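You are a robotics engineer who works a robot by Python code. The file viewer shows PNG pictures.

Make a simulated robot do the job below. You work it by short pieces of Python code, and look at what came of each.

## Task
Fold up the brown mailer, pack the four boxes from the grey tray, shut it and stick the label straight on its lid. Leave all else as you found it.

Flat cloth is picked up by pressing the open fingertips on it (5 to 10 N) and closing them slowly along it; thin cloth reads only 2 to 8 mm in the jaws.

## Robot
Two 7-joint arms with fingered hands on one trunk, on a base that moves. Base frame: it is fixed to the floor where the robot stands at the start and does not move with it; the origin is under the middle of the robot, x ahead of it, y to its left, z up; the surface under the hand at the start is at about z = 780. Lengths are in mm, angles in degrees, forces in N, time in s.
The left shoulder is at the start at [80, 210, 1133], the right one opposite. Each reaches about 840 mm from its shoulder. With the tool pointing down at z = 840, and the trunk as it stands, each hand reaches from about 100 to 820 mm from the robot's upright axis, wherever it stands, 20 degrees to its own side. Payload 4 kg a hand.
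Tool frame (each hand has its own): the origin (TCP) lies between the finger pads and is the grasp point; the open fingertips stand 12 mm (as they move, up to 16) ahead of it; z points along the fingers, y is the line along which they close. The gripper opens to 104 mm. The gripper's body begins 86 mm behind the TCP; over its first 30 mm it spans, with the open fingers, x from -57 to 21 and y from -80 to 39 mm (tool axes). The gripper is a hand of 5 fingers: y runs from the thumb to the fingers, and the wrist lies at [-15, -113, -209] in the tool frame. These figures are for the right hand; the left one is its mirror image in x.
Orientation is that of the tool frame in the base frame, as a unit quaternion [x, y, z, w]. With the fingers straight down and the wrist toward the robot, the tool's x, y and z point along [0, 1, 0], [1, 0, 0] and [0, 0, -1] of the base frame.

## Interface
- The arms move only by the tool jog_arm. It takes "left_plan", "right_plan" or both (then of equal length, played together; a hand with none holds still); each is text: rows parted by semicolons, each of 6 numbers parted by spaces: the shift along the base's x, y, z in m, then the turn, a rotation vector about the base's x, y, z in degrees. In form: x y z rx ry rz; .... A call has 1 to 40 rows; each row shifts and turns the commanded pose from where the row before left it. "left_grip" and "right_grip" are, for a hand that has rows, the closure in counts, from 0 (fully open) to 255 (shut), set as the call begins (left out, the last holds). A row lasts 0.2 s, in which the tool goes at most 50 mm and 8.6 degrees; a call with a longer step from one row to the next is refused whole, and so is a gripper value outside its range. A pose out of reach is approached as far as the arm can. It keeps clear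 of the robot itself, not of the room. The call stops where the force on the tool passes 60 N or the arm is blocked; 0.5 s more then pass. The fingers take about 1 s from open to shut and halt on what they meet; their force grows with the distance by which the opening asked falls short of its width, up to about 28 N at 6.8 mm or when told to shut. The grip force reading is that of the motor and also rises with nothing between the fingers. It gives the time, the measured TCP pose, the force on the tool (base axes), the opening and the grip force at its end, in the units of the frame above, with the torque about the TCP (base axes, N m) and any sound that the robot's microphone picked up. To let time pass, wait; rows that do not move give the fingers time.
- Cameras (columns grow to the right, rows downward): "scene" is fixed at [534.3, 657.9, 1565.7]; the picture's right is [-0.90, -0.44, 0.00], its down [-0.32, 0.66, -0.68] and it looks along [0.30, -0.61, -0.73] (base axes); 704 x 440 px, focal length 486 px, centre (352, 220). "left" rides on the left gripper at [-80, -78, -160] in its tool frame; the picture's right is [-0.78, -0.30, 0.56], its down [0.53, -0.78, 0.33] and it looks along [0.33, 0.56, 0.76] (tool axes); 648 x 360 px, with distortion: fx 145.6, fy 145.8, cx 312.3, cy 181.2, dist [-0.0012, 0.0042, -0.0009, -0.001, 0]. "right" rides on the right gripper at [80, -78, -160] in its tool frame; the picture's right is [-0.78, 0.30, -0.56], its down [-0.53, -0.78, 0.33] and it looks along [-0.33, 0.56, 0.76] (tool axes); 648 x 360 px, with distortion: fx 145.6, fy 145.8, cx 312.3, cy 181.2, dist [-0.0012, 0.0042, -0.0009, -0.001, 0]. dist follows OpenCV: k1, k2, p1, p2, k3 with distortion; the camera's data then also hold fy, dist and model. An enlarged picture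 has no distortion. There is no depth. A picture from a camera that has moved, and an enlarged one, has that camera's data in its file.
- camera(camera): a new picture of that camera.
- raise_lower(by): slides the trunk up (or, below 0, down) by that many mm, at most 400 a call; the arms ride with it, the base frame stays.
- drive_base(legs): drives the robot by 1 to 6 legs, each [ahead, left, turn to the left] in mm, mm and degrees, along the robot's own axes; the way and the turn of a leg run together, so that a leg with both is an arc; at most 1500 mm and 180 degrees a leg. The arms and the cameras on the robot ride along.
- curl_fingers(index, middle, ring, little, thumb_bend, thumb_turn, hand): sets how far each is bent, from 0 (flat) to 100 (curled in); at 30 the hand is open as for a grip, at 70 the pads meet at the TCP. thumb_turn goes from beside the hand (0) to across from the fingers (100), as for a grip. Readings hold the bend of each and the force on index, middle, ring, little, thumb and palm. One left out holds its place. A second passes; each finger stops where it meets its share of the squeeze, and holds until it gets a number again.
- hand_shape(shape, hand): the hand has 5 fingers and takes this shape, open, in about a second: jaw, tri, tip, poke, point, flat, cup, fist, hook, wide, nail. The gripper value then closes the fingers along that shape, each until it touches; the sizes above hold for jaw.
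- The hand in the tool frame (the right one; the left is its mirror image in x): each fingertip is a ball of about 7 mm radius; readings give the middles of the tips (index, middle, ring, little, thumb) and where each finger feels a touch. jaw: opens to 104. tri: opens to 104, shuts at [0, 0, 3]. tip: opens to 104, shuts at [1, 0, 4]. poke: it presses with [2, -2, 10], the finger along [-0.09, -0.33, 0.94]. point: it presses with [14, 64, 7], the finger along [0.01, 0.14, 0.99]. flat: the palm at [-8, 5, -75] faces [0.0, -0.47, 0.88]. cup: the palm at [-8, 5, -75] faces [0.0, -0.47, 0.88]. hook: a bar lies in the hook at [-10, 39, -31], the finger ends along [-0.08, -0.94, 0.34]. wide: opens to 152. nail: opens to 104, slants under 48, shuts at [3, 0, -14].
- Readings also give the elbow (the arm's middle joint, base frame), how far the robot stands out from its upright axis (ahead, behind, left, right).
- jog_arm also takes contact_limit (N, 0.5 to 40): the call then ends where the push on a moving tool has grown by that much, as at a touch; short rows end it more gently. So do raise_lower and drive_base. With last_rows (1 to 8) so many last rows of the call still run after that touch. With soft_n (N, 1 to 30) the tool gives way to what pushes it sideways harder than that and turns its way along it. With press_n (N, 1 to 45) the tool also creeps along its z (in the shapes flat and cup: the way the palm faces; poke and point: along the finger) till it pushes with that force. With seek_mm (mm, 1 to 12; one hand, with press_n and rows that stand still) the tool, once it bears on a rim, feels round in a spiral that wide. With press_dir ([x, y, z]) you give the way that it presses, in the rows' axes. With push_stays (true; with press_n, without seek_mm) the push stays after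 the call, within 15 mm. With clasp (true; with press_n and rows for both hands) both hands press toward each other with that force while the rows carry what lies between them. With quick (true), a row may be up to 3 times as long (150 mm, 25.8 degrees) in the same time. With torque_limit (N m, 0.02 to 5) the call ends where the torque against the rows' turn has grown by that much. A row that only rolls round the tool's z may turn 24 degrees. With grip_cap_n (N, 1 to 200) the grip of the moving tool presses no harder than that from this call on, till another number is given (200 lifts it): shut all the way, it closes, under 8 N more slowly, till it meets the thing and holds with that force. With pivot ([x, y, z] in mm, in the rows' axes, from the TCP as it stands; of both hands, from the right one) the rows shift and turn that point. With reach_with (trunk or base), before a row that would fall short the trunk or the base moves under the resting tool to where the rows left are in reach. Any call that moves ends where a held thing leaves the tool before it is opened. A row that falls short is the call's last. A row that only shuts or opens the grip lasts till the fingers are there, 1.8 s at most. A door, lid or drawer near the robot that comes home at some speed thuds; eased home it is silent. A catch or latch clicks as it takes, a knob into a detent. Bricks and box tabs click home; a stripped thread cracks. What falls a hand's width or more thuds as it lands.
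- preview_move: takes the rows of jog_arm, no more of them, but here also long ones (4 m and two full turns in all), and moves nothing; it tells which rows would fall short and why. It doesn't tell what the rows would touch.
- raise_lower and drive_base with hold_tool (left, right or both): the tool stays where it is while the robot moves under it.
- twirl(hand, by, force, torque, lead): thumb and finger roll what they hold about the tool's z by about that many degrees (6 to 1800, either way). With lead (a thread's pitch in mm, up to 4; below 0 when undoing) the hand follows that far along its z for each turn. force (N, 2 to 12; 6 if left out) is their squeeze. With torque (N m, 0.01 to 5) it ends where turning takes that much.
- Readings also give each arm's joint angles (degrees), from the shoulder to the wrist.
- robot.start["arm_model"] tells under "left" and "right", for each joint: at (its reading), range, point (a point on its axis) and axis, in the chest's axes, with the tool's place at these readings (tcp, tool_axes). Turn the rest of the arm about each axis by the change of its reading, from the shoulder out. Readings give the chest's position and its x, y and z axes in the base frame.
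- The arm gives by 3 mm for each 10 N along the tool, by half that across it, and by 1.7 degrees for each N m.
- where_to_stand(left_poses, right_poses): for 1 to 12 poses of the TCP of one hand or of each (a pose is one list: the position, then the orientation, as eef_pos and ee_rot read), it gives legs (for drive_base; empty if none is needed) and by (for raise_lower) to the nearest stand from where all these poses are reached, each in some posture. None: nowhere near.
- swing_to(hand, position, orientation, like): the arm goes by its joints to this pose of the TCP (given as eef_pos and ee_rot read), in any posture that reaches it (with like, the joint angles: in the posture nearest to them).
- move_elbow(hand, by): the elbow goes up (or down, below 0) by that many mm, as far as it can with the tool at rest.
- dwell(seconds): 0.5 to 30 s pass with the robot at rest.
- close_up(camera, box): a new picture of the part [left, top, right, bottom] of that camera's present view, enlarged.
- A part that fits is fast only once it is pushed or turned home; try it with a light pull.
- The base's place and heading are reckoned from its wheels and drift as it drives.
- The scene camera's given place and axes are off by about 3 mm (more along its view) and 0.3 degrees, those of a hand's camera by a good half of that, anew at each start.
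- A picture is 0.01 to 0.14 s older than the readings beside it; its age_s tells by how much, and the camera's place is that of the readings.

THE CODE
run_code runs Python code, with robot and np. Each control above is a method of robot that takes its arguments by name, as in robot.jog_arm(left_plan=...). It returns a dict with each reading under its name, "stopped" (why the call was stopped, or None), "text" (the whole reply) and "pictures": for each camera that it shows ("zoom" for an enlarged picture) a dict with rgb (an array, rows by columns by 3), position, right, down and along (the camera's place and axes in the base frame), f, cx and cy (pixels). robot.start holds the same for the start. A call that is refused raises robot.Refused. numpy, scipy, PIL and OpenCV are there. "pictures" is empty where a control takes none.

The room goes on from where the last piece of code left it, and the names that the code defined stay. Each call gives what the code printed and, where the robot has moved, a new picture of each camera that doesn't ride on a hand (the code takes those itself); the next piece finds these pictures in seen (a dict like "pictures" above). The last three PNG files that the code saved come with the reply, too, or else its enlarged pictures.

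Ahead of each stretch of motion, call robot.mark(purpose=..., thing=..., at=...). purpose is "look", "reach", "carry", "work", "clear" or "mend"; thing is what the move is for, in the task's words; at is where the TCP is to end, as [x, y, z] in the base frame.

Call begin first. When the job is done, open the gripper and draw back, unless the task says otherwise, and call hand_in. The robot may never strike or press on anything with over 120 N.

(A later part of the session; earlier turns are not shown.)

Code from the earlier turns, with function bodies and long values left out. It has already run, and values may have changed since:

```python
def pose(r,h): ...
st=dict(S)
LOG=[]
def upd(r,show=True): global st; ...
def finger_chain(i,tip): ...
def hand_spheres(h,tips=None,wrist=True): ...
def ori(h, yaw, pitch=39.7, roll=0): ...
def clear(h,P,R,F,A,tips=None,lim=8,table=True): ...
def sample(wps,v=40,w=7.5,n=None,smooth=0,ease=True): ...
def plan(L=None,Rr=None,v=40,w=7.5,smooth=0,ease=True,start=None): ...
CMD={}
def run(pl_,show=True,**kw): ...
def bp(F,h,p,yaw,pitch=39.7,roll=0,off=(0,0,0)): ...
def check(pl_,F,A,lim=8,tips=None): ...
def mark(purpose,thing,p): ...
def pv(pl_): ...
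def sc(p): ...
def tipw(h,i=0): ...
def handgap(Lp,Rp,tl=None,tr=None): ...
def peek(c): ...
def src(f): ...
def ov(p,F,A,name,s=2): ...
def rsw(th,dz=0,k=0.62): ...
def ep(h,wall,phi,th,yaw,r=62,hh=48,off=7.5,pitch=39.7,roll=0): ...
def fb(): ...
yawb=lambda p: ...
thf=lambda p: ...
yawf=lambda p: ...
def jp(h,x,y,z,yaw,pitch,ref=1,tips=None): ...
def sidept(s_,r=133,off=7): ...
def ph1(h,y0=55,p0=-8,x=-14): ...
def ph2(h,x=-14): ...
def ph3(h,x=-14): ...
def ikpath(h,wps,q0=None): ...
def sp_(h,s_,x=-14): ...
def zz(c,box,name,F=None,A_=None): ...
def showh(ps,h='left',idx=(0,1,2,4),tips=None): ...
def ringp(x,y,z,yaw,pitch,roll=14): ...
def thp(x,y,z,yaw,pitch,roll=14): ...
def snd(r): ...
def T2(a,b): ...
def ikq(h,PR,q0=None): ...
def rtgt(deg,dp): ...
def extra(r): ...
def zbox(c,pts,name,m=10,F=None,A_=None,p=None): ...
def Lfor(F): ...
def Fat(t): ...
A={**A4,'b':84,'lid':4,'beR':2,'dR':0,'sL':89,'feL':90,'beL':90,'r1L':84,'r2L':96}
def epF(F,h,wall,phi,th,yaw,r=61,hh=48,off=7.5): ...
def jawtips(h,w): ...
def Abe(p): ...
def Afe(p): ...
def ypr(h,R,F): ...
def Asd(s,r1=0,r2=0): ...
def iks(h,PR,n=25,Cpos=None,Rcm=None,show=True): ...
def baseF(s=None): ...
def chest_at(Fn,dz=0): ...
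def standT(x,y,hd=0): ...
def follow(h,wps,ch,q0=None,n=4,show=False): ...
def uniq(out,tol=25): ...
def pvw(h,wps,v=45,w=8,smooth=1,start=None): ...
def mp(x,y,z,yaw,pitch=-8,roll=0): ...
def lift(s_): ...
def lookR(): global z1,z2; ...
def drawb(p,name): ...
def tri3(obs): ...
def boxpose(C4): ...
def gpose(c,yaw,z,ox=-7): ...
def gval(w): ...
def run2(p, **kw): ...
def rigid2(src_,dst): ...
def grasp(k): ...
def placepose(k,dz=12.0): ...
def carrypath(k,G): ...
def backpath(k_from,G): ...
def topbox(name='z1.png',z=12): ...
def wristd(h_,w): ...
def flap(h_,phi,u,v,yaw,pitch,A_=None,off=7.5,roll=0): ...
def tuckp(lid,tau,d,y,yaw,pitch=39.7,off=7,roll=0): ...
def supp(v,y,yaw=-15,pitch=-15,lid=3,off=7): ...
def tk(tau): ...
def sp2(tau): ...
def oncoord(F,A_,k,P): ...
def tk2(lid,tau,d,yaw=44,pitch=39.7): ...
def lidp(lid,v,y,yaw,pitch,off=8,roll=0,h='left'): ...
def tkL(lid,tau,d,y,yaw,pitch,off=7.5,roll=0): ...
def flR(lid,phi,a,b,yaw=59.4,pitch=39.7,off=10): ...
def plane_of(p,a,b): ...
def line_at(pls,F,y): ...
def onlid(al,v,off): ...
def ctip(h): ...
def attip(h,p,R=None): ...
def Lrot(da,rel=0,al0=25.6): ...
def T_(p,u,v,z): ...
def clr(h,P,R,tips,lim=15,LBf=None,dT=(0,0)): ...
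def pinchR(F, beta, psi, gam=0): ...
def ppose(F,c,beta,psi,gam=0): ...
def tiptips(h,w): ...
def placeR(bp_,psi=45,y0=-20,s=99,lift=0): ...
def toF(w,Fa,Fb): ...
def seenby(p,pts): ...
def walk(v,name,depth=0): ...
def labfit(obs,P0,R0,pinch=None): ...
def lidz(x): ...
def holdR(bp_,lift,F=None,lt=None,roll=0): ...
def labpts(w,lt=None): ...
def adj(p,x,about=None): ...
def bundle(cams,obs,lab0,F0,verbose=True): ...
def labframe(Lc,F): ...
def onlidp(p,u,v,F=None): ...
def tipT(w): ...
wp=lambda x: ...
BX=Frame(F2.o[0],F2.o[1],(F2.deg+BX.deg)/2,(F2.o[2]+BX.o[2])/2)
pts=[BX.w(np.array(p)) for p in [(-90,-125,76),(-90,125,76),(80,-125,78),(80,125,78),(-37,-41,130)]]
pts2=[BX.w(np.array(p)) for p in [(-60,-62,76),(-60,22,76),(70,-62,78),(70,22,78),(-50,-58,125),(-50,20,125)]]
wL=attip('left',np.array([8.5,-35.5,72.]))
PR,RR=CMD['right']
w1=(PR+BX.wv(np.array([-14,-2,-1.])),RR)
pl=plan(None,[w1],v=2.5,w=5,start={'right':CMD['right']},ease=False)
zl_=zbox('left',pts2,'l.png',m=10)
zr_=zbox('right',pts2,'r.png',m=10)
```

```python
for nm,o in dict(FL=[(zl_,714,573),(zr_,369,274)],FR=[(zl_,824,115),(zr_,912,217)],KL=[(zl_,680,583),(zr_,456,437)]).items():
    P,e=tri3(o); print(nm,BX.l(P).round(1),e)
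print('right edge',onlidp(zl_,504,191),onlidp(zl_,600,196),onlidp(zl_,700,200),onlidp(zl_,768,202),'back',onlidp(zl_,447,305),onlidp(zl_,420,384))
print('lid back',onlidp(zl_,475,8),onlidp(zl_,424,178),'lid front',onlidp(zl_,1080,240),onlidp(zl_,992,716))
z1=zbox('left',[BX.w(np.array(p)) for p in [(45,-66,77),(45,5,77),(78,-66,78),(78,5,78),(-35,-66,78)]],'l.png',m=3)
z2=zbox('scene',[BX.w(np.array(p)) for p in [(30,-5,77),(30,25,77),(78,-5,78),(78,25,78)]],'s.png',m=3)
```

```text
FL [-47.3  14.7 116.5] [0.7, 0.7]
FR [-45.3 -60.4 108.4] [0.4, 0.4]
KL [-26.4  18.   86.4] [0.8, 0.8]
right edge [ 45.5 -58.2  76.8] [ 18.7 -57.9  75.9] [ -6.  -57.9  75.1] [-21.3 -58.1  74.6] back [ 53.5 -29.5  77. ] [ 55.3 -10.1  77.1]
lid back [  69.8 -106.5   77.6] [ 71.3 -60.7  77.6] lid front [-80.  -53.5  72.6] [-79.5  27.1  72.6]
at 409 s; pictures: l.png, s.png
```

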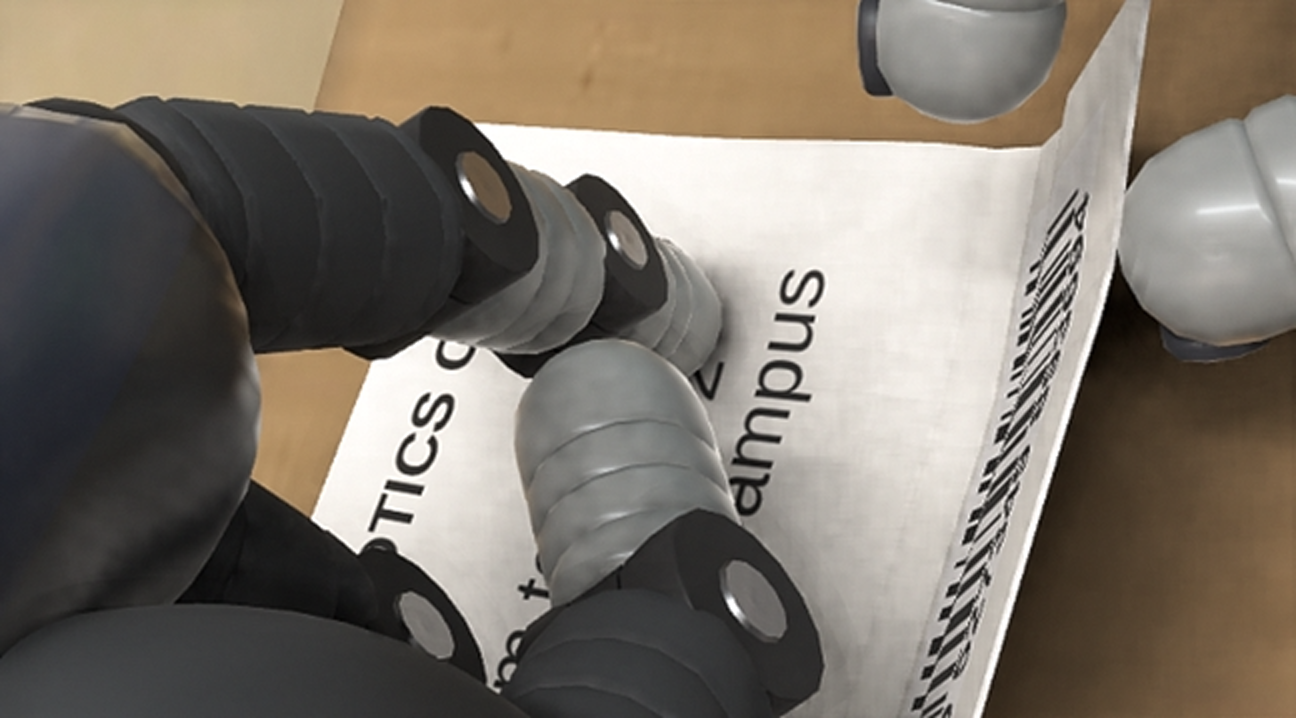

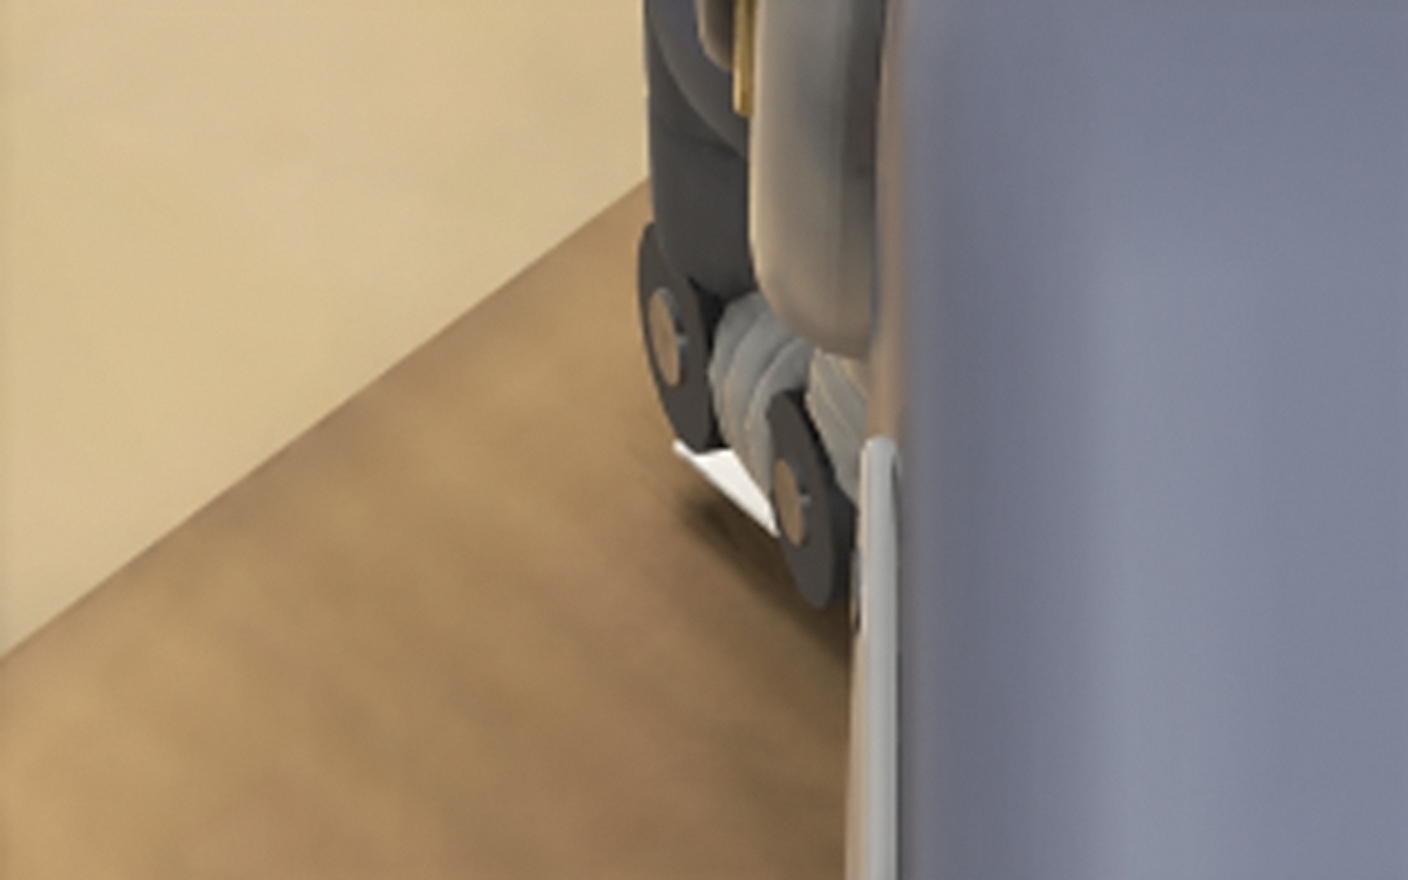

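```python
PR,RR=CMD['right']
w1=(PR+BX.wv(np.array([-14,-2,2.])),RR); w2=(PR+BX.wv(np.array([-30,-8,12.])),RR)
print(clear('right',*w1,BX,A,tipT(10),10),clear('right',*w2,BX,A,tipT(10),10))
mark('clear','label',w2[0])
pl=plan(None,[w1,w2],v=5,w=5,start={'right':CMD['right']},ease=False)
print(len(pl['right'])-1)
r=run(pl,contact_limit=4)
print(BX.l(tipw('left',0)), BX.lv(np.array(st['right_contact_force'])),BX.lv(np.array(st['left_contact_force'])))
print([BX.l(tipw('right',i)).round(1) for i in (0,4)])
zl_=zbox('left',pts2,'l.png',m=10); zr_=zbox('right',pts2,'r.png',m=10)
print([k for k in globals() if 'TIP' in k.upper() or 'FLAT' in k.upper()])
```

```text
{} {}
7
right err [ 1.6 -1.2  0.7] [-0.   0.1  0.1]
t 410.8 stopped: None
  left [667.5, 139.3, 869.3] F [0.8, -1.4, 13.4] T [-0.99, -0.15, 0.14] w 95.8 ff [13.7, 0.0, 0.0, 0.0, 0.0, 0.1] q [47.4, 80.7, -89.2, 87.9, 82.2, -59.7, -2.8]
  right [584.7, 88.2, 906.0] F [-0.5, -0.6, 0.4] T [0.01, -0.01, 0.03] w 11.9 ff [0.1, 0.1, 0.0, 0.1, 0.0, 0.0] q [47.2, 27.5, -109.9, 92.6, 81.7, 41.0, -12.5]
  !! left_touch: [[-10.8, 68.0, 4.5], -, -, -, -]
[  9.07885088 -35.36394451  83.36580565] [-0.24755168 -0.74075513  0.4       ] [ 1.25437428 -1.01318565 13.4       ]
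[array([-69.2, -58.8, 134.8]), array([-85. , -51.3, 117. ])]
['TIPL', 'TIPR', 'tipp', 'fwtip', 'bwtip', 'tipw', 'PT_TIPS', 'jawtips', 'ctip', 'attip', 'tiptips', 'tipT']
at 411 s; pictures: scene, l.png, r.png
```

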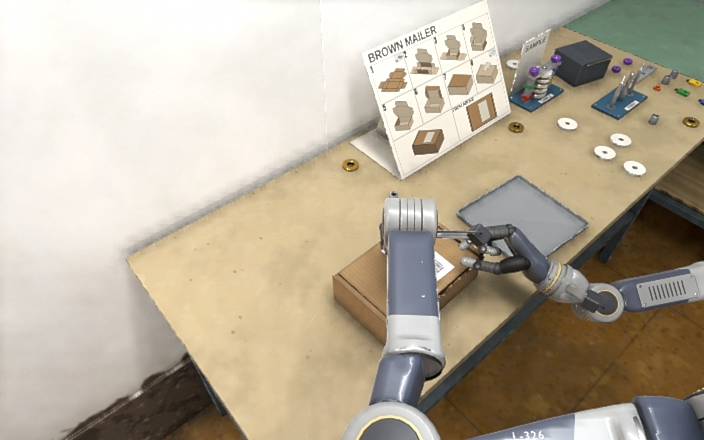

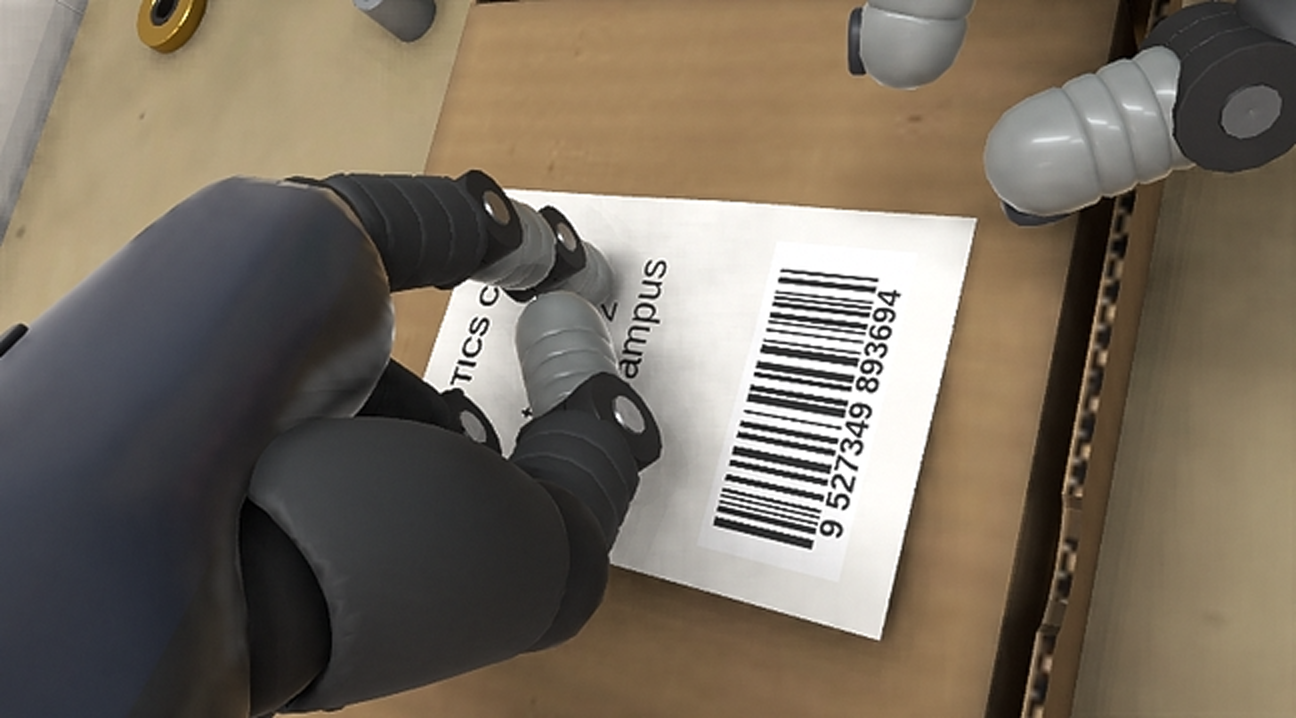

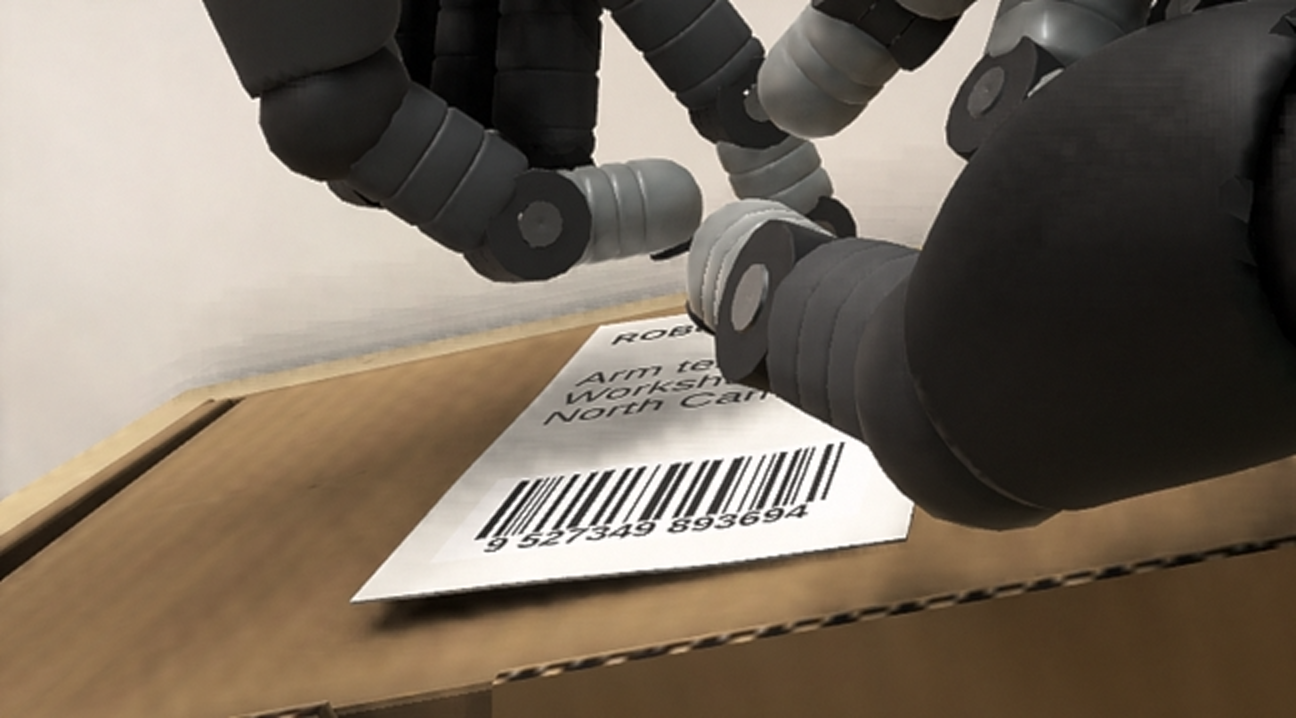

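```python
C={}
for nm,o in dict(FL=[(zl_,881,640),(zr_,351,602)],FR=[(zl_,977,218),(zr_,906,539)]).items():
    P,e=tri3(o); C[nm]=BX.l(P); print(nm,BX.l(P).round(1),e)
print('right edge',onlidp(zl_,508,189),onlidp(zl_,700,200),onlidp(zl_,977,218))
print('lid front',onlidp(zl_,1078,234),onlidp(zl_,986,716))
z2=zbox('scene',[BX.w(np.array(p)) for p in [(30,-5,77),(30,25,77),(78,-5,78),(78,25,78)]],'s.png',m=3)
p2=adj(sc(z2),np.array([0.8,3.2,2.1,0.1,-0.1,0.1]),BX.o)
# earlier flat-hand fingertips in the log
seen_=set()
for s_ in LOG:
    for h in('left','right'):
        ks=[k for k in s_ if k.startswith(h) and ('shape' in k)]
        for k in ks: seen_.add((k,str(s_[k])))
print(seen_)
print([k for k in st if k.startswith('right')])
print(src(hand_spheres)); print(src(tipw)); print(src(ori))
```

```text
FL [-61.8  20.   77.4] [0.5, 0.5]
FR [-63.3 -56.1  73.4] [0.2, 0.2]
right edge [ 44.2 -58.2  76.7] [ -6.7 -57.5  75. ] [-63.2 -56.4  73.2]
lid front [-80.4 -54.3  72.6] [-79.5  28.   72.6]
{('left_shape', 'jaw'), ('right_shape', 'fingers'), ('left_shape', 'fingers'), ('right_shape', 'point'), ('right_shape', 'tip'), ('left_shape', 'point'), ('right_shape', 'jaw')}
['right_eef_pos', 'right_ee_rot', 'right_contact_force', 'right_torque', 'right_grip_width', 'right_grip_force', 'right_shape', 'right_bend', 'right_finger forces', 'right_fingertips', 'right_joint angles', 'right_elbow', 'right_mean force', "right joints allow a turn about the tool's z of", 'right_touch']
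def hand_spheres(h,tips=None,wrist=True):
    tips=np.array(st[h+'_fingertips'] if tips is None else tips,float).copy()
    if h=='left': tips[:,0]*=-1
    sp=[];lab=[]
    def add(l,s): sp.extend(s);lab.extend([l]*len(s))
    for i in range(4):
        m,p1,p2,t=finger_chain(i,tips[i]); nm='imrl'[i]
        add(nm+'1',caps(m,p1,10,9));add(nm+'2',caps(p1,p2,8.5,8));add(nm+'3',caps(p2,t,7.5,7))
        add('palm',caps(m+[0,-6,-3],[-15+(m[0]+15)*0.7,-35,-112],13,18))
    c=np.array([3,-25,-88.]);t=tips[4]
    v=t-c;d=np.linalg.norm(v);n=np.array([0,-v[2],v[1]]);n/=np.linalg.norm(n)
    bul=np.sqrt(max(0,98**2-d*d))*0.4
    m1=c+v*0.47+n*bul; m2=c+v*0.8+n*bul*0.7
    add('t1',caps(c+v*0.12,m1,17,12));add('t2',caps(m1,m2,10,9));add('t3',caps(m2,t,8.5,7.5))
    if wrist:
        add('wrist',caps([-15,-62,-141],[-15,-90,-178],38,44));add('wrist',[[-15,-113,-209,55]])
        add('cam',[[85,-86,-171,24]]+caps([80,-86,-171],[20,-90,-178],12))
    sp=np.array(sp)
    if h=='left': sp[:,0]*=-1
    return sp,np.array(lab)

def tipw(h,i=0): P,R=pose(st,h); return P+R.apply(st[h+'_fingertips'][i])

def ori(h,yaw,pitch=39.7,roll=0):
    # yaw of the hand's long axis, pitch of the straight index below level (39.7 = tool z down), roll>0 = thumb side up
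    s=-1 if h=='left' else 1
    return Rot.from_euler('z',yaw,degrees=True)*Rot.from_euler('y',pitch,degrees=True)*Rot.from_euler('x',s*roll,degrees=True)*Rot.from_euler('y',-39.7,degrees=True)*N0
at 411 s; pictures: s.png
```

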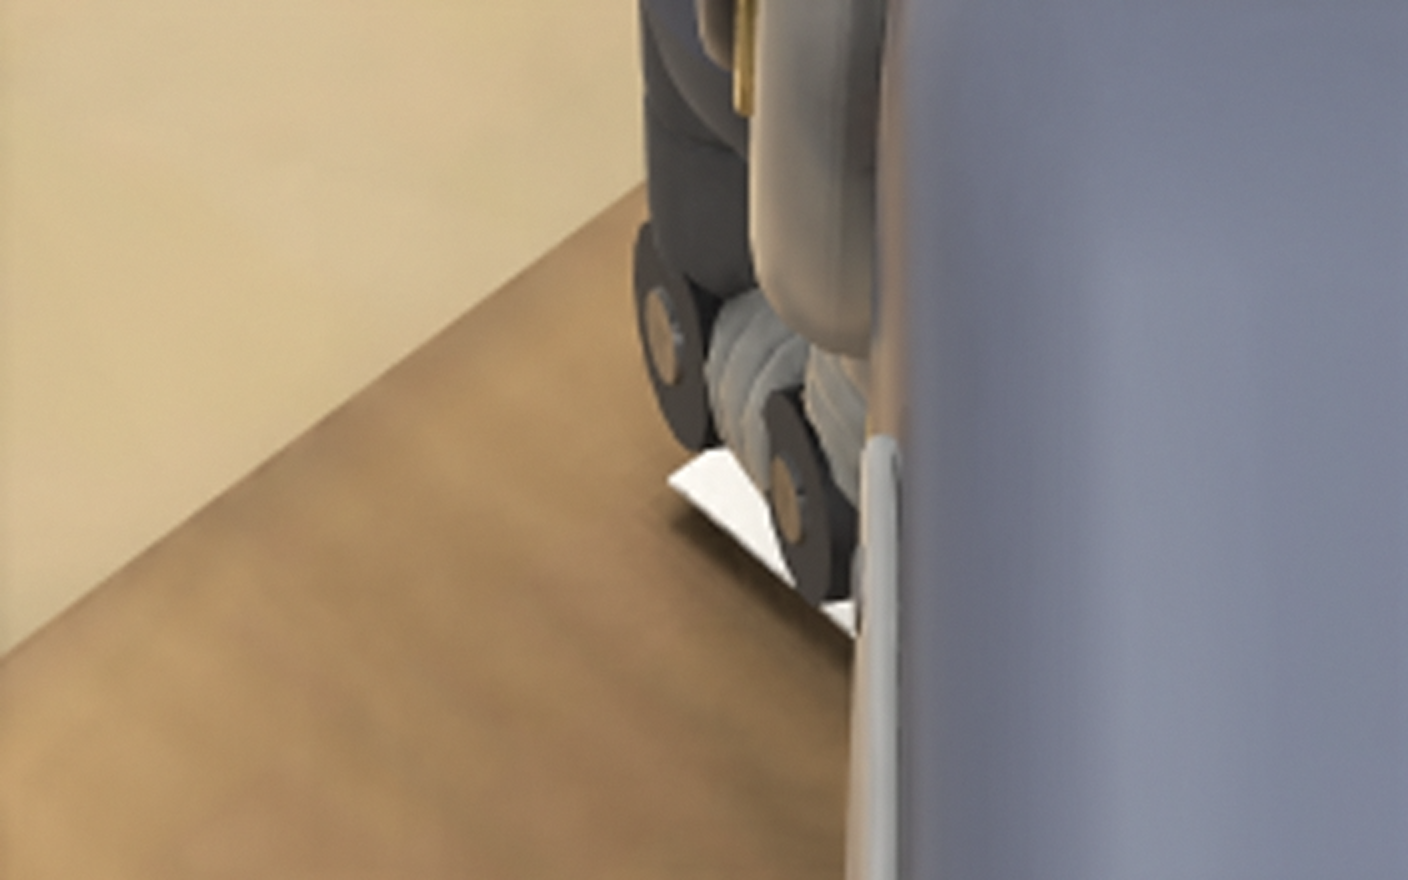

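```python
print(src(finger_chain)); 
FT=np.array([[14,100,-21],[-10,106,-19],[-33,100,-21],[-54,80,-32],[42,20,-55.]])
PR,RR=CMD['right']
cur=np.array(st['right_fingertips']); print(cur)
Lp=pose(st,'left')
for a in(0,.33,.66,1):
    t=cur*(1-a)+FT*a; t[:4,2]+=20*4*a*(1-a)
    print(a,[BX.l(PR+RR.apply(x)).round(0) for x in t],handgap(Lp,(PR,RR),None,t),clear('right',PR,RR,BX,A,t,15))
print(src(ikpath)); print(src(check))
```

```text
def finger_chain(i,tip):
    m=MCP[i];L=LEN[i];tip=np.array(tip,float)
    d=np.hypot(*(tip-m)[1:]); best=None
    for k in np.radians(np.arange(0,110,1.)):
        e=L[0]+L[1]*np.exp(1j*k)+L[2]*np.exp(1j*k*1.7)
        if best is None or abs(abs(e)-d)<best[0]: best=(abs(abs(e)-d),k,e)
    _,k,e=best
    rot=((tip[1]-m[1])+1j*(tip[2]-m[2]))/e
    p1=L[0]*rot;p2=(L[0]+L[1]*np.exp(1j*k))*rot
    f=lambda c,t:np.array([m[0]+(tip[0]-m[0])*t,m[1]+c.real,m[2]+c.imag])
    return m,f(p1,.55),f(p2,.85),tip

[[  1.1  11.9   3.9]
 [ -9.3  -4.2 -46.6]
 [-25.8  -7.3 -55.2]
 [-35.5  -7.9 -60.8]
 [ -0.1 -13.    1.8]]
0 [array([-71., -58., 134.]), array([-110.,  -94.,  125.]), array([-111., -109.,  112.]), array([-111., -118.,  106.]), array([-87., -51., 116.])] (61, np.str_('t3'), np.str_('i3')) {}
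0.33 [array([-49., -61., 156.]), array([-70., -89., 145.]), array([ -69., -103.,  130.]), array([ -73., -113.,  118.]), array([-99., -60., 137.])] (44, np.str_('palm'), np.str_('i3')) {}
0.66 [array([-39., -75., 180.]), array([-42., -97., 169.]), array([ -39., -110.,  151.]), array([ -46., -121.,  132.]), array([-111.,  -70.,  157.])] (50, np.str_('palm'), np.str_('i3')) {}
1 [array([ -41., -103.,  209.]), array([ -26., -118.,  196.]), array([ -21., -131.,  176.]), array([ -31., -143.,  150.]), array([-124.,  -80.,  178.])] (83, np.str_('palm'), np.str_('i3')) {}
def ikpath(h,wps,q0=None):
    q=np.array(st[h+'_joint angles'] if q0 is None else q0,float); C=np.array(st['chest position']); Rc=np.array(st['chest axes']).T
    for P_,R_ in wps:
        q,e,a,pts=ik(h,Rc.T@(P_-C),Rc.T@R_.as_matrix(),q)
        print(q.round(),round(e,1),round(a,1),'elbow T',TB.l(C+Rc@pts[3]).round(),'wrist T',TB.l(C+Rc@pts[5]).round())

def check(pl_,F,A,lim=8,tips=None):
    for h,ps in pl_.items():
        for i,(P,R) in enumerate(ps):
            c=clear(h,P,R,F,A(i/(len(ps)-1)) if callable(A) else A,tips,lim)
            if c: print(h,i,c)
at 411 s; pictures: none, as the robot has not moved
```

```python
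mark('reach','label',BX.w(np.array([-140,-20,45.])))
r=upd(robot.hand_shape(shape='flat',hand='right'))
FT=np.array(st['right_fingertips'],float); print(FT, st['right_bend'])
for pitch in(15,20,25,30):
    for roll in (0,-5):
        R=ori('right',BX.deg,pitch,roll)
        rel=np.array([BX.lv(R.apply(t-FT[1])) for t in FT]); print(pitch,roll,rel.round(1).tolist())
```

```text
t 411.7 stopped: None
  left [667.4, 139.7, 869.2] F [1.2, -1.1, 14.0] T [-0.94, -0.2, 0.12] w 0.1 ff [13.8, 0.0, 0.0, 0.0, 0.1, 0.0] q [47.5, 80.7, -89.2, 87.9, 82.2, -59.7, -2.9]
  right [584.8, 88.3, 905.9] F [-0.1, -0.1, -0.9] T [-0.02, 0.0, -0.01] w 96.1 ff [0.0, 0.0, 0.0, 0.1, 0.1, 0.0] q [47.2, 27.6, -109.8, 92.6, 81.6, 41.0, -12.4]
  !! left_touch: [[-11.3, 68.4, 5.2], -, -, -, -]
[[ 10.7  93.2 -21.4]
 [-10.5  99.4 -13.2]
 [-33.6  93.1 -19.1]
 [-56.2  69.4 -31.1]
 [ 46.5  53.  -45.3]] [3.0, 5.0, 4.0, 12.0, 33.0, 13.0]
15 0 [[-9.1, 21.2, 4.9], [0.0, 0.0, 0.0], [-8.2, -23.1, 2.7], [-34.7, -45.7, 3.7], [-55.6, 57.0, 9.8]]
15 -5 [[-9.5, 21.3, 3.1], [0.0, 0.0, 0.0], [-7.7, -23.0, 4.7], [-33.7, -46.0, 7.6], [-56.8, 56.4, 5.0]]
20 0 [[-8.6, 21.2, 5.6], [0.0, 0.0, 0.0], [-7.9, -23.1, 3.4], [-34.3, -45.7, 6.7], [-54.5, 57.0, 14.6]]
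20 -5 [[-9.2, 21.3, 3.9], [0.0, 0.0, 0.0], [-7.2, -23.0, 5.3], [-32.9, -46.0, 10.5], [-56.2, 56.4, 9.9]]
25 0 [[-8.1, 21.2, 6.4], [0.0, 0.0, 0.0], [-7.6, -23.1, 4.1], [-33.6, -45.7, 9.7], [-53.0, 57.0, 19.3]]
25 -5 [[-8.9, 21.3, 4.7], [0.0, 0.0, 0.0], [-6.7, -23.0, 5.9], [-31.9, -46.0, 13.3], [-55.1, 56.4, 14.8]]
30 0 [[-7.5, 21.2, 7.0], [0.0, 0.0, 0.0], [-7.2, -23.1, 4.8], [-32.6, -45.7, 12.6], [-51.1, 57.0, 23.8]]
30 -5 [[-8.4, 21.3, 5.4], [0.0, 0.0, 0.0], [-6.2, -23.0, 6.5], [-30.6, -46.0, 16.1], [-53.6, 56.4, 19.5]]
at 412 s; pictures: scene
```

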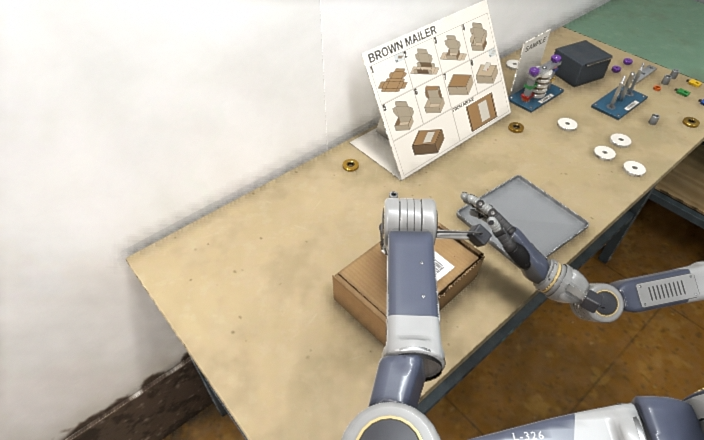

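```python
def fp(p,yaw,pitch,roll): return bp(BX,'right',np.array(p,float),yaw,pitch,roll,FT[1])
print(BX.l(tipw('right',1)))
wps=[fp((-60,-75,160),5,0,25),fp((-58,-32,118),1,22,3),fp((-44,-19,92),0,27,-1.5)]
pl=plan(None,wps,v=30,w=7.5,smooth=1,start={'right':CMD['right']})
Lp=pose(st,'left')
for i,w in enumerate(pl['right']): print(i,BX.l(w[0]+w[1].apply(FT[1])).round(),handgap(Lp,w,None,FT),clear('right',*w,BX,A,FT,14))
ikpath('right',pl['right'][::3]+[pl['right'][-1],fp((-44,-19,72),0,27,-1.5),fp((47,-19,74),0,27,-1.5)])
print(pv(pl))
print(robot.start['arm_model']['right'] if False else [j['range'] for j in robot.start['arm_model']['right']['joints']] if 'joints' in robot.start['arm_model']['right'] else robot.start['arm_model']['right'].keys())
```

```text
[ -23.34744147 -112.00270046  190.83308907]
0 [ -25. -112.  190.] (81, np.str_('palm'), np.str_('i3')) {}
1 [ -29. -108.  188.] (78, np.str_('palm'), np.str_('i3')) {}
2 [ -36. -100.  183.] (71, np.str_('palm'), np.str_('i3')) {}
3 [-43. -93. 177.] (65, np.str_('palm'), np.str_('i3')) {}
4 [-50. -85. 171.] (60, np.str_('palm'), np.str_('i3')) {}
5 [-54. -77. 163.] (55, np.str_('palm'), np.str_('i3')) {}
6 [-57. -68. 155.] (50, np.str_('palm'), np.str_('i3')) {}
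7 [-58. -58. 146.] (47, np.str_('palm'), np.str_('i3')) {}
8 [-58. -48. 136.] (40, np.str_('t1'), np.str_('i3')) {}
9 [-57. -37. 124.] (30, np.str_('t2'), np.str_('i3')) {}
10 [-52. -26. 107.] (21, np.str_('t2'), np.str_('i3')) {}
11 [-44. -19.  92.] (19, np.str_('t2'), np.str_('i3')) {'lid:m3': 11.6}
[  55.   18. -107.   92.   69.   32.   -8.] 0.0 0.0 elbow T [-300. -799.   71.] wrist T [-106. -569.   72.]
[  50.   23. -113.  105.  114.   43.  -59.] 0.0 0.0 elbow T [-278. -816.   81.] wrist T [-146. -549.  124.]
[   9.    3.  -65.  110.  134.   53. -110.] 0.0 0.0 elbow T [-334. -722.   53.] wrist T [-168. -507.  183.]
[ -51.   16.   -8.  105.  142.   78. -131.] 0.0 0.0 elbow T [-292. -659.   59.] wrist T [-153. -455.  231.]
[ -64.   24.    9.   96.  141.   82. -142.] 0.0 0.0 elbow T [-288. -613.   71.] wrist T [-124. -423.  236.]
[ -64.   21.    8.   95.  142.   80. -139.] 0.0 0.0 elbow T [-292. -623.   67.] wrist T [-124. -423.  216.]
[ -59.   33.   18.   79.  142.   69. -148.] 0.0 0.0 elbow T [-256. -576.   93.] wrist T [ -33. -418.  218.]
every row is in reach
dict_keys(['at', 'range', 'point', 'axis', 'slides', 'tcp', 'tool_axes'])
at 412 s; pictures: scene
```

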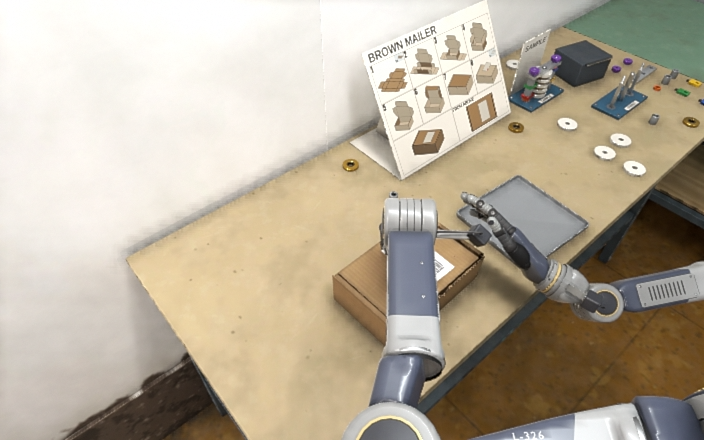

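```python
print(robot.start['arm_model']['right']['range'])
for yaw,pitch in((15,24),(22,24),(30,24)):
    R=ori('right',BX.deg+yaw,pitch,-1.5)
    print(yaw,[BX.lv(R.apply(t-FT[1])).round(0).tolist() for t in FT])
    wps=[fp((-58,-75,160),yaw*.7,0,25),fp((-54,-30,118),yaw,20,3),fp((-38,-16,92),yaw,pitch,-1.5)]
    pl=plan(None,wps,v=30,w=7.5,smooth=1,start={'right':CMD['right']})
    print(min(handgap(Lp,w,None,FT) for w in pl['right']),clear('right',*fp((-38,-16,74),yaw,pitch,-1.5),BX,A,FT,10))
    ikpath('right',pl['right'][::3]+[pl['right'][-1],fp((47,-16,74),yaw,pitch,-1.5)])
```

```text
[[-107.0, 107.0], [-66.0, 124.0], [-147.0, 147.0], [2.0, 147.0], [-164.0, 164.0], [-115.0, 115.0], [-172.0, 172.0]]
15 [[-14.0, 18.0, 6.0], [0.0, 0.0, 0.0], [-1.0, -24.0, 5.0], [-20.0, -53.0, 10.0], [-67.0, 41.0, 17.0]]
(18, np.str_('t3'), np.str_('m3')) {'lid:m2': 4.2, 'lid:m3': -6.6, 'lid:l3': 4.3, 'lid:i3': -0.4, 'lid:r3': -2.0, 'lid:r2': 8.7}
[  55.   18. -107.   92.   69.   32.   -8.] 0.0 0.0 elbow T [-300. -799.   71.] wrist T [-106. -569.   72.]
[  52.   27. -115.  105.  115.   40.  -57.] 0.0 0.0 elbow T [-273. -831.   89.] wrist T [-141. -563.  124.]
[  41.   22. -103.  113.  145.   55. -101.] 0.0 0.0 elbow T [-268. -800.   77.] wrist T [-158. -539.  181.]
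[   3.   15.  -58.  111.  160.   69. -138.] 0.0 0.0 elbow T [-272. -728.   61.] wrist T [-139. -512.  222.]
[ -21.   18.  -33.  104.  162.   74. -149.] 0.0 0.0 elbow T [-262. -692.   62.] wrist T [-112. -486.  223.]
[ -30.   26.  -14.   87.  164.   63. -158.] 7.7 2.0 elbow T [-233. -659.   75.] wrist T [ -28. -482.  205.]
22 [[-16.0, 17.0, 6.0], [0.0, 0.0, 0.0], [2.0, -24.0, 5.0], [-14.0, -55.0, 10.0], [-71.0, 32.0, 17.0]]
(18, np.str_('t3'), np.str_('m3')) {'lid:m2': 4.2, 'lid:m3': -6.6, 'lid:l3': 4.1, 'lid:i3': -0.3, 'lid:r3': -2.1, 'lid:r2': 8.6}
[  55.   18. -107.   92.   69.   32.   -8.] 0.0 0.0 elbow T [-300. -799.   71.] wrist T [-106. -569.   72.]
[  54.   29. -116.  106.  116.   37.  -55.] 0.0 0.0 elbow T [-269. -843.   97.] wrist T [-137. -575.  124.]
[  42.   36. -109.  115.  152.   54.  -92.] 0.0 0.0 elbow T [-222. -848.  116.] wrist T [-149. -563.  181.]
[  21.   17.  -72.  114.  164.   65. -145.] 26.1 6.7 elbow T [-269. -754.   65.] wrist T [-128. -541.  223.]
[ -10.   16.  -38.  106.  164.   70. -159.] 29.1 7.2 elbow T [-265. -708.   61.] wrist T [-102. -515.  224.]
[ -29.   24.   -8.   89.  164.   61. -172.] 43.2 11.1 elbow T [-239. -661.   72.] wrist T [ -18. -511.  209.]
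30 [[-18.0, 14.0, 6.0], [0.0, 0.0, 0.0], [5.0, -24.0, 5.0], [-6.0, -56.0, 10.0], [-75.0, 22.0, 17.0]]
(18, np.str_('t3'), np.str_('m3')) {'lid:m2': 4.1, 'lid:m3': -6.6, 'lid:l3': 3.8, 'lid:i3': -0.3, 'lid:r3': -2.2, 'lid:r2': 8.5}
[  55.   18. -107.   92.   69.   32.   -8.] 0.0 0.0 elbow T [-300. -799.   71.] wrist T [-106. -569.   72.]
[  55.   32. -117.  106.  116.   34.  -53.] 0.0 0.0 elbow T [-266. -856.  105.] wrist T [-131. -589.  123.]
[  40.   55. -115.  115.  155.   51.  -76.] 0.0 0.0 elbow T [-169. -889.  187.] wrist T [-137. -590.  181.]
[  32.   58. -103.  117.  164.   58. -110.] 74.8 21.2 elbow T [-140. -870.  199.] wrist T [-121. -571.  229.]
[   4.   18.  -48.  109.  164.   69. -169.] 80.5 19.9 elbow T [-260. -729.   64.] wrist T [ -91. -548.  234.]
[  -9.   26.  -28.   93.  164.   61. -172.] 96.6 23.5 elbow T [-222. -702.   75.] wrist T [ -11. -545.  220.]
at 412 s; pictures: none, as the robot has not moved
```

```python
YP=(0,23,-1)
wps=[fp((-60,-75,160),4,-2,25),fp((-58,-32,118),0,19,3),fp((-44,-19,90),*YP)]
pl=plan(None,wps,v=30,w=7.5,smooth=1,start={'right':CMD['right']})
print(len(pl['right'])-1,min(handgap(Lp,w,None,FT) for w in pl['right']),[clear('right',*w,BX,A,FT,8) for w in pl['right']][-3:])
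full={'right':pl['right']+[fp((-44,-19,72),*YP),fp((0,-19,73),*YP),fp((47,-19,74),*YP)]}
t=pv(full); print(t)
if 'every row' in t:
    mark('reach','label',wps[-1][0])
    r=run(pl)
    print([BX.l(tipw('right',i)).round(1) for i in range(5)], BX.l(tipw('left',0)))
    zl_=zbox('left',pts2+[BX.w(np.array([-100,40,76]))],'l.png',m=10); zr_=zbox('right',pts2,'r.png',m=20)
```

```text
11 (21, np.str_('t2'), np.str_('i3')) [{}, {}, {}]
every row is in reach
right err [0.9 0.1 1.1] [-0.2  0.3  0.3]
t 414.4 stopped: None
  left [668.4, 138.4, 869.3] F [1.9, -1.7, 14.1] T [-0.91, -0.21, 0.08] w 0.1 ff [13.8, 0.1, 0.0, 0.0, 0.0, 0.0] q [47.4, 80.7, -89.2, 87.8, 82.3, -59.7, -3.0]
  right [549.9, 153.6, 829.3] F [-1.3, -0.1, -0.6] T [0.03, 0.02, 0.01] w 0.2 ff [0.1, 0.0, 0.0, 0.1, 0.0, 0.0] q [75.1, -35.0, -114.9, 96.3, 123.3, 60.6, -153.6]
  !! left_touch: [[-10.6, 69.6, 4.8], -, -, -, -]
[array([-48.2,   4.8, 101.9]), array([-39.2, -17.8,  98. ]), array([-47.8, -39. , 101. ]), array([-71.9, -62.2, 108.1]), array([-94.5,  32.5, 110. ])] [ 10.22134968 -36.46613242  81.81016257]
at 414 s; pictures: scene, l.png, r.png
```

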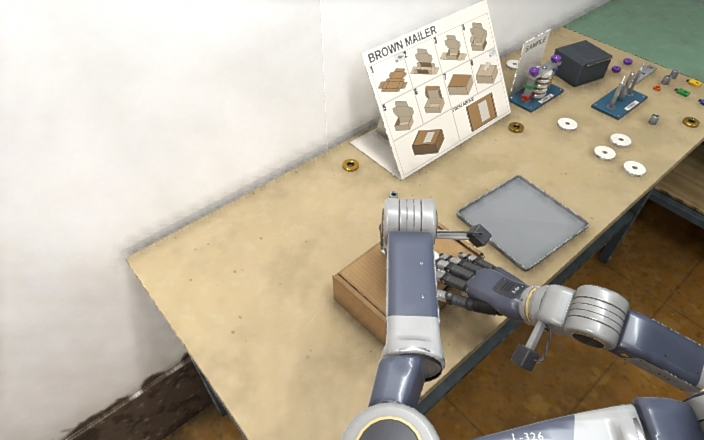

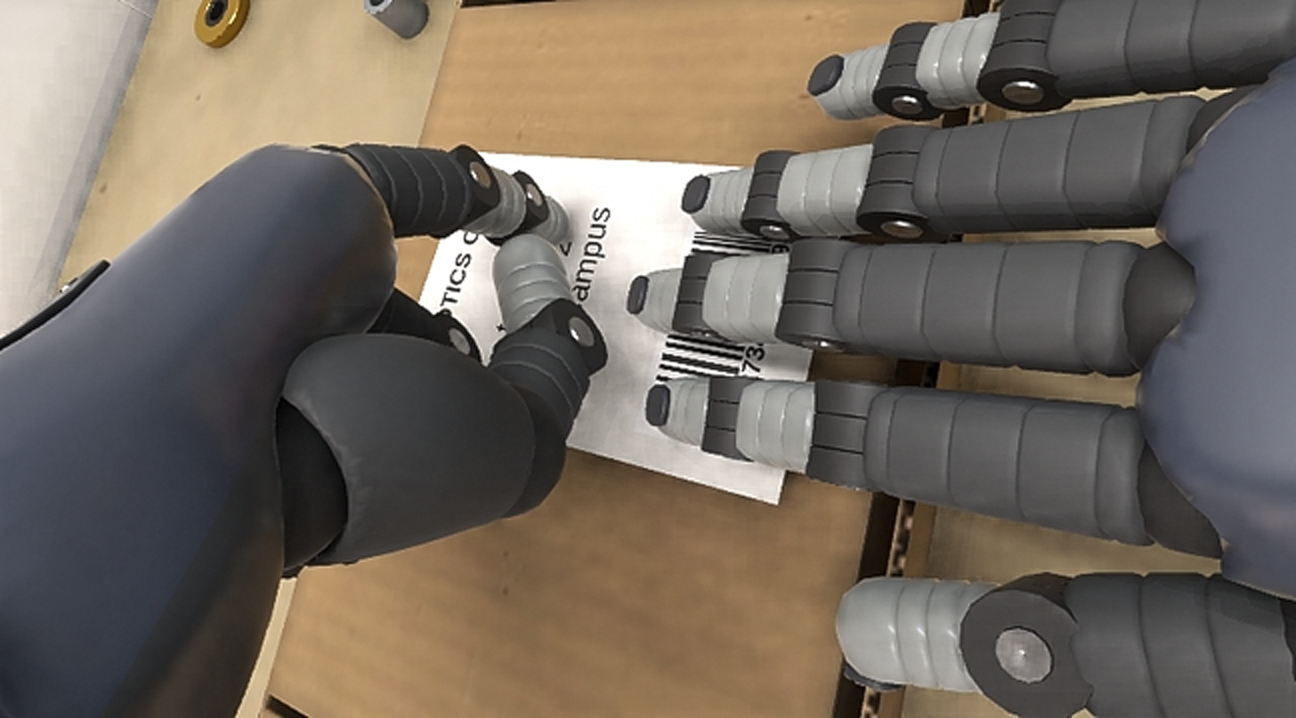

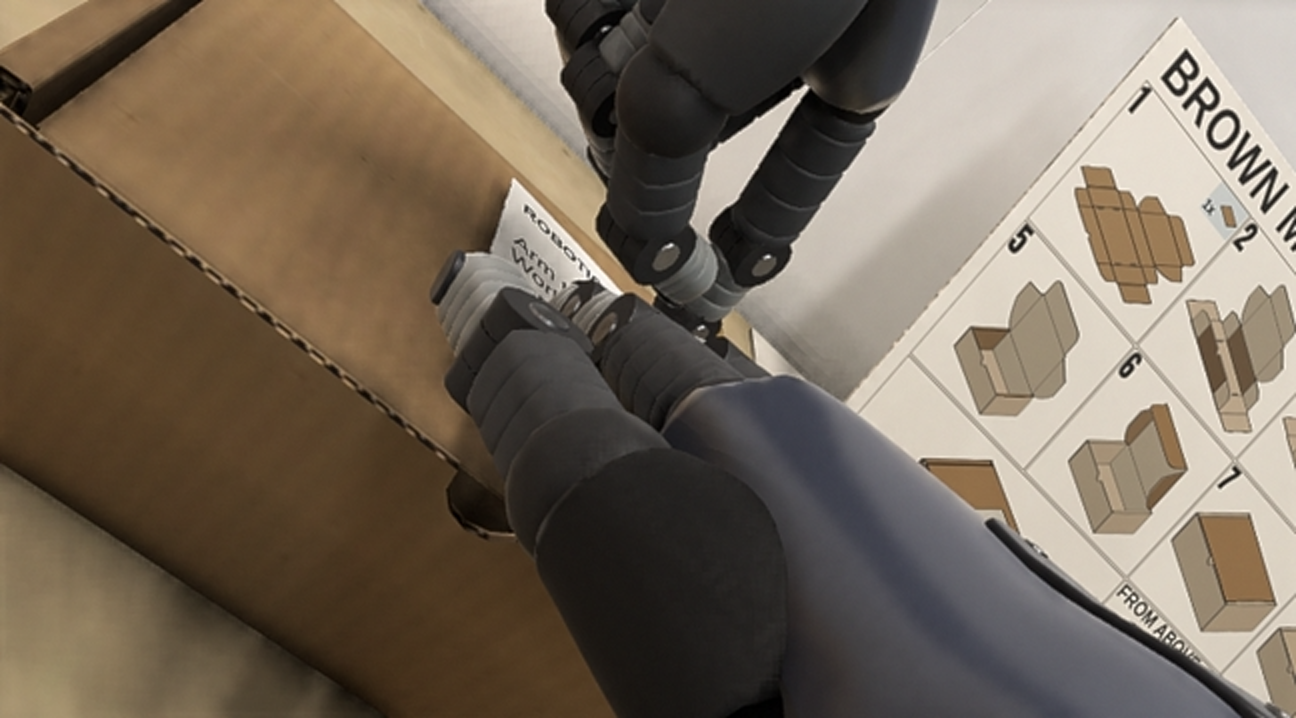

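```python
FT=np.array(st['right_fingertips'],float); print(FT,st['right_bend'])
YP=(0,28,-1)
wps=[fp((-42,-19.5,86),*YP),fp((-42,-19.5,70),*YP)]
for z in (81,72): print(clear('right',*fp((-42,-19.5,z),*YP),BX,A,FT,12),[BX.l(fp((-42,-19.5,z),*YP)[0]+fp((-42,-19.5,z),*YP)[1].apply(t)).round(0).tolist() for t in FT])
pa=sample([CMD['right'],wps[0]],v=6,w=2.5,ease=False); pb=sample(wps,v=2.5,w=5,ease=False)
pl={'right':pa+pb[1:]}
full={'right':pl['right']+[fp((0,-19,73),*YP),fp((47,-19,74),*YP)]}
t=pv(full); print(len(pl['right']),t)
if 'every row' in t:
    mark('work','label',wps[-1][0])
    r=run(pl,contact_limit=13)
    print([BX.l(tipw('right',i)).round(1) for i in range(5)], BX.l(tipw('left',0)),st['right_bend'],BX.lv(np.array(st['right_contact_force'])))
    zl_=zbox('left',pts2+[BX.w(np.array([-100,40,76]))],'l.png',m=10); zr_=zbox('right',pts2,'r.png',m=20)
```

```text
[[ 11.9  98.  -25.6]
 [-10.7 105.1 -19. ]
 [-31.9  97.3 -23.9]
 [-54.9  75.8 -37.2]
 [ 40.   56.4 -47. ]] [0.0, 0.0, 0.0, 0.0, 70.0, 0.0]
{'lid:m2': 10.9, 'lid:i3': 5.5, 'lid:r3': 4.4, 'lid:m3': 0.6} [[-50.0, 3.0, 86.0], [-42.0, -20.0, 81.0], [-50.0, -41.0, 85.0], [-74.0, -64.0, 94.0], [-96.0, 31.0, 98.0]]
{'f:l2': 11.1, 'f:i2': 10.2, 'f:t3': 9.2, 'f:l3': 4.9, 'lid:m2': 1.9, 'lid:m3': -7.6, 'lid:l3': 5.2, 'lid:i3': -3.5, 'lid:i2': 6.1, 'lid:r3': -4.6, 'lid:r2': 6.3, 'tuck:l3': 5.4, 'tuck:i3': 11.2, 'tuck:i2': 10.6} [[-50.0, 3.0, 77.0], [-42.0, -20.0, 72.0], [-50.0, -41.0, 76.0], [-74.0, -64.0, 85.0], [-96.0, 31.0, 89.0]]
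10 every row is in reach
right err [1.9 1.7 4.9] [-0.3 -1.5  0.4]
t 416.7 stopped: None
  left [668.2, 138.1, 869.3] F [1.5, -1.6, 13.0] T [-0.91, -0.16, 0.1] w 0.1 ff [13.4, 0.0, 0.1, 0.1, 0.1, 0.1] q [47.3, 80.6, -89.3, 87.7, 82.2, -59.6, -3.0]
  right [545.5, 156.8, 814.4] F [-0.3, 0.9, 7.5] T [-0.28, -0.67, -0.07] w 0.2 ff [1.6, 5.2, 0.4, 0.0, 0.0, 0.0] q [75.9, -35.0, -114.3, 95.1, 125.6, 62.1, -154.3]
  !! left_touch: [[-10.8, 68.9, 5.0], -, -, -, -]
  !! right_touch: [[11.0, 96.9, -20.5], [-9.3, 107.9, -18.3], [-32.3, 96.4, -18.7], -, -]
[array([-50.9,   6.2,  82.2]), array([-39.2, -17. ,  83.1]), array([-49.7, -37.8,  81.7]), array([-73.9, -61.3,  89.1]), array([-96.4,  33.4,  93.1])] [ 10.50986349 -37.40304737  82.54115803] [0.0, 0.0, 0.0, 0.0, 70.0, 0.0] [-0.60677144  0.72926567  7.5       ]
at 417 s; pictures: scene, l.png, r.png
```

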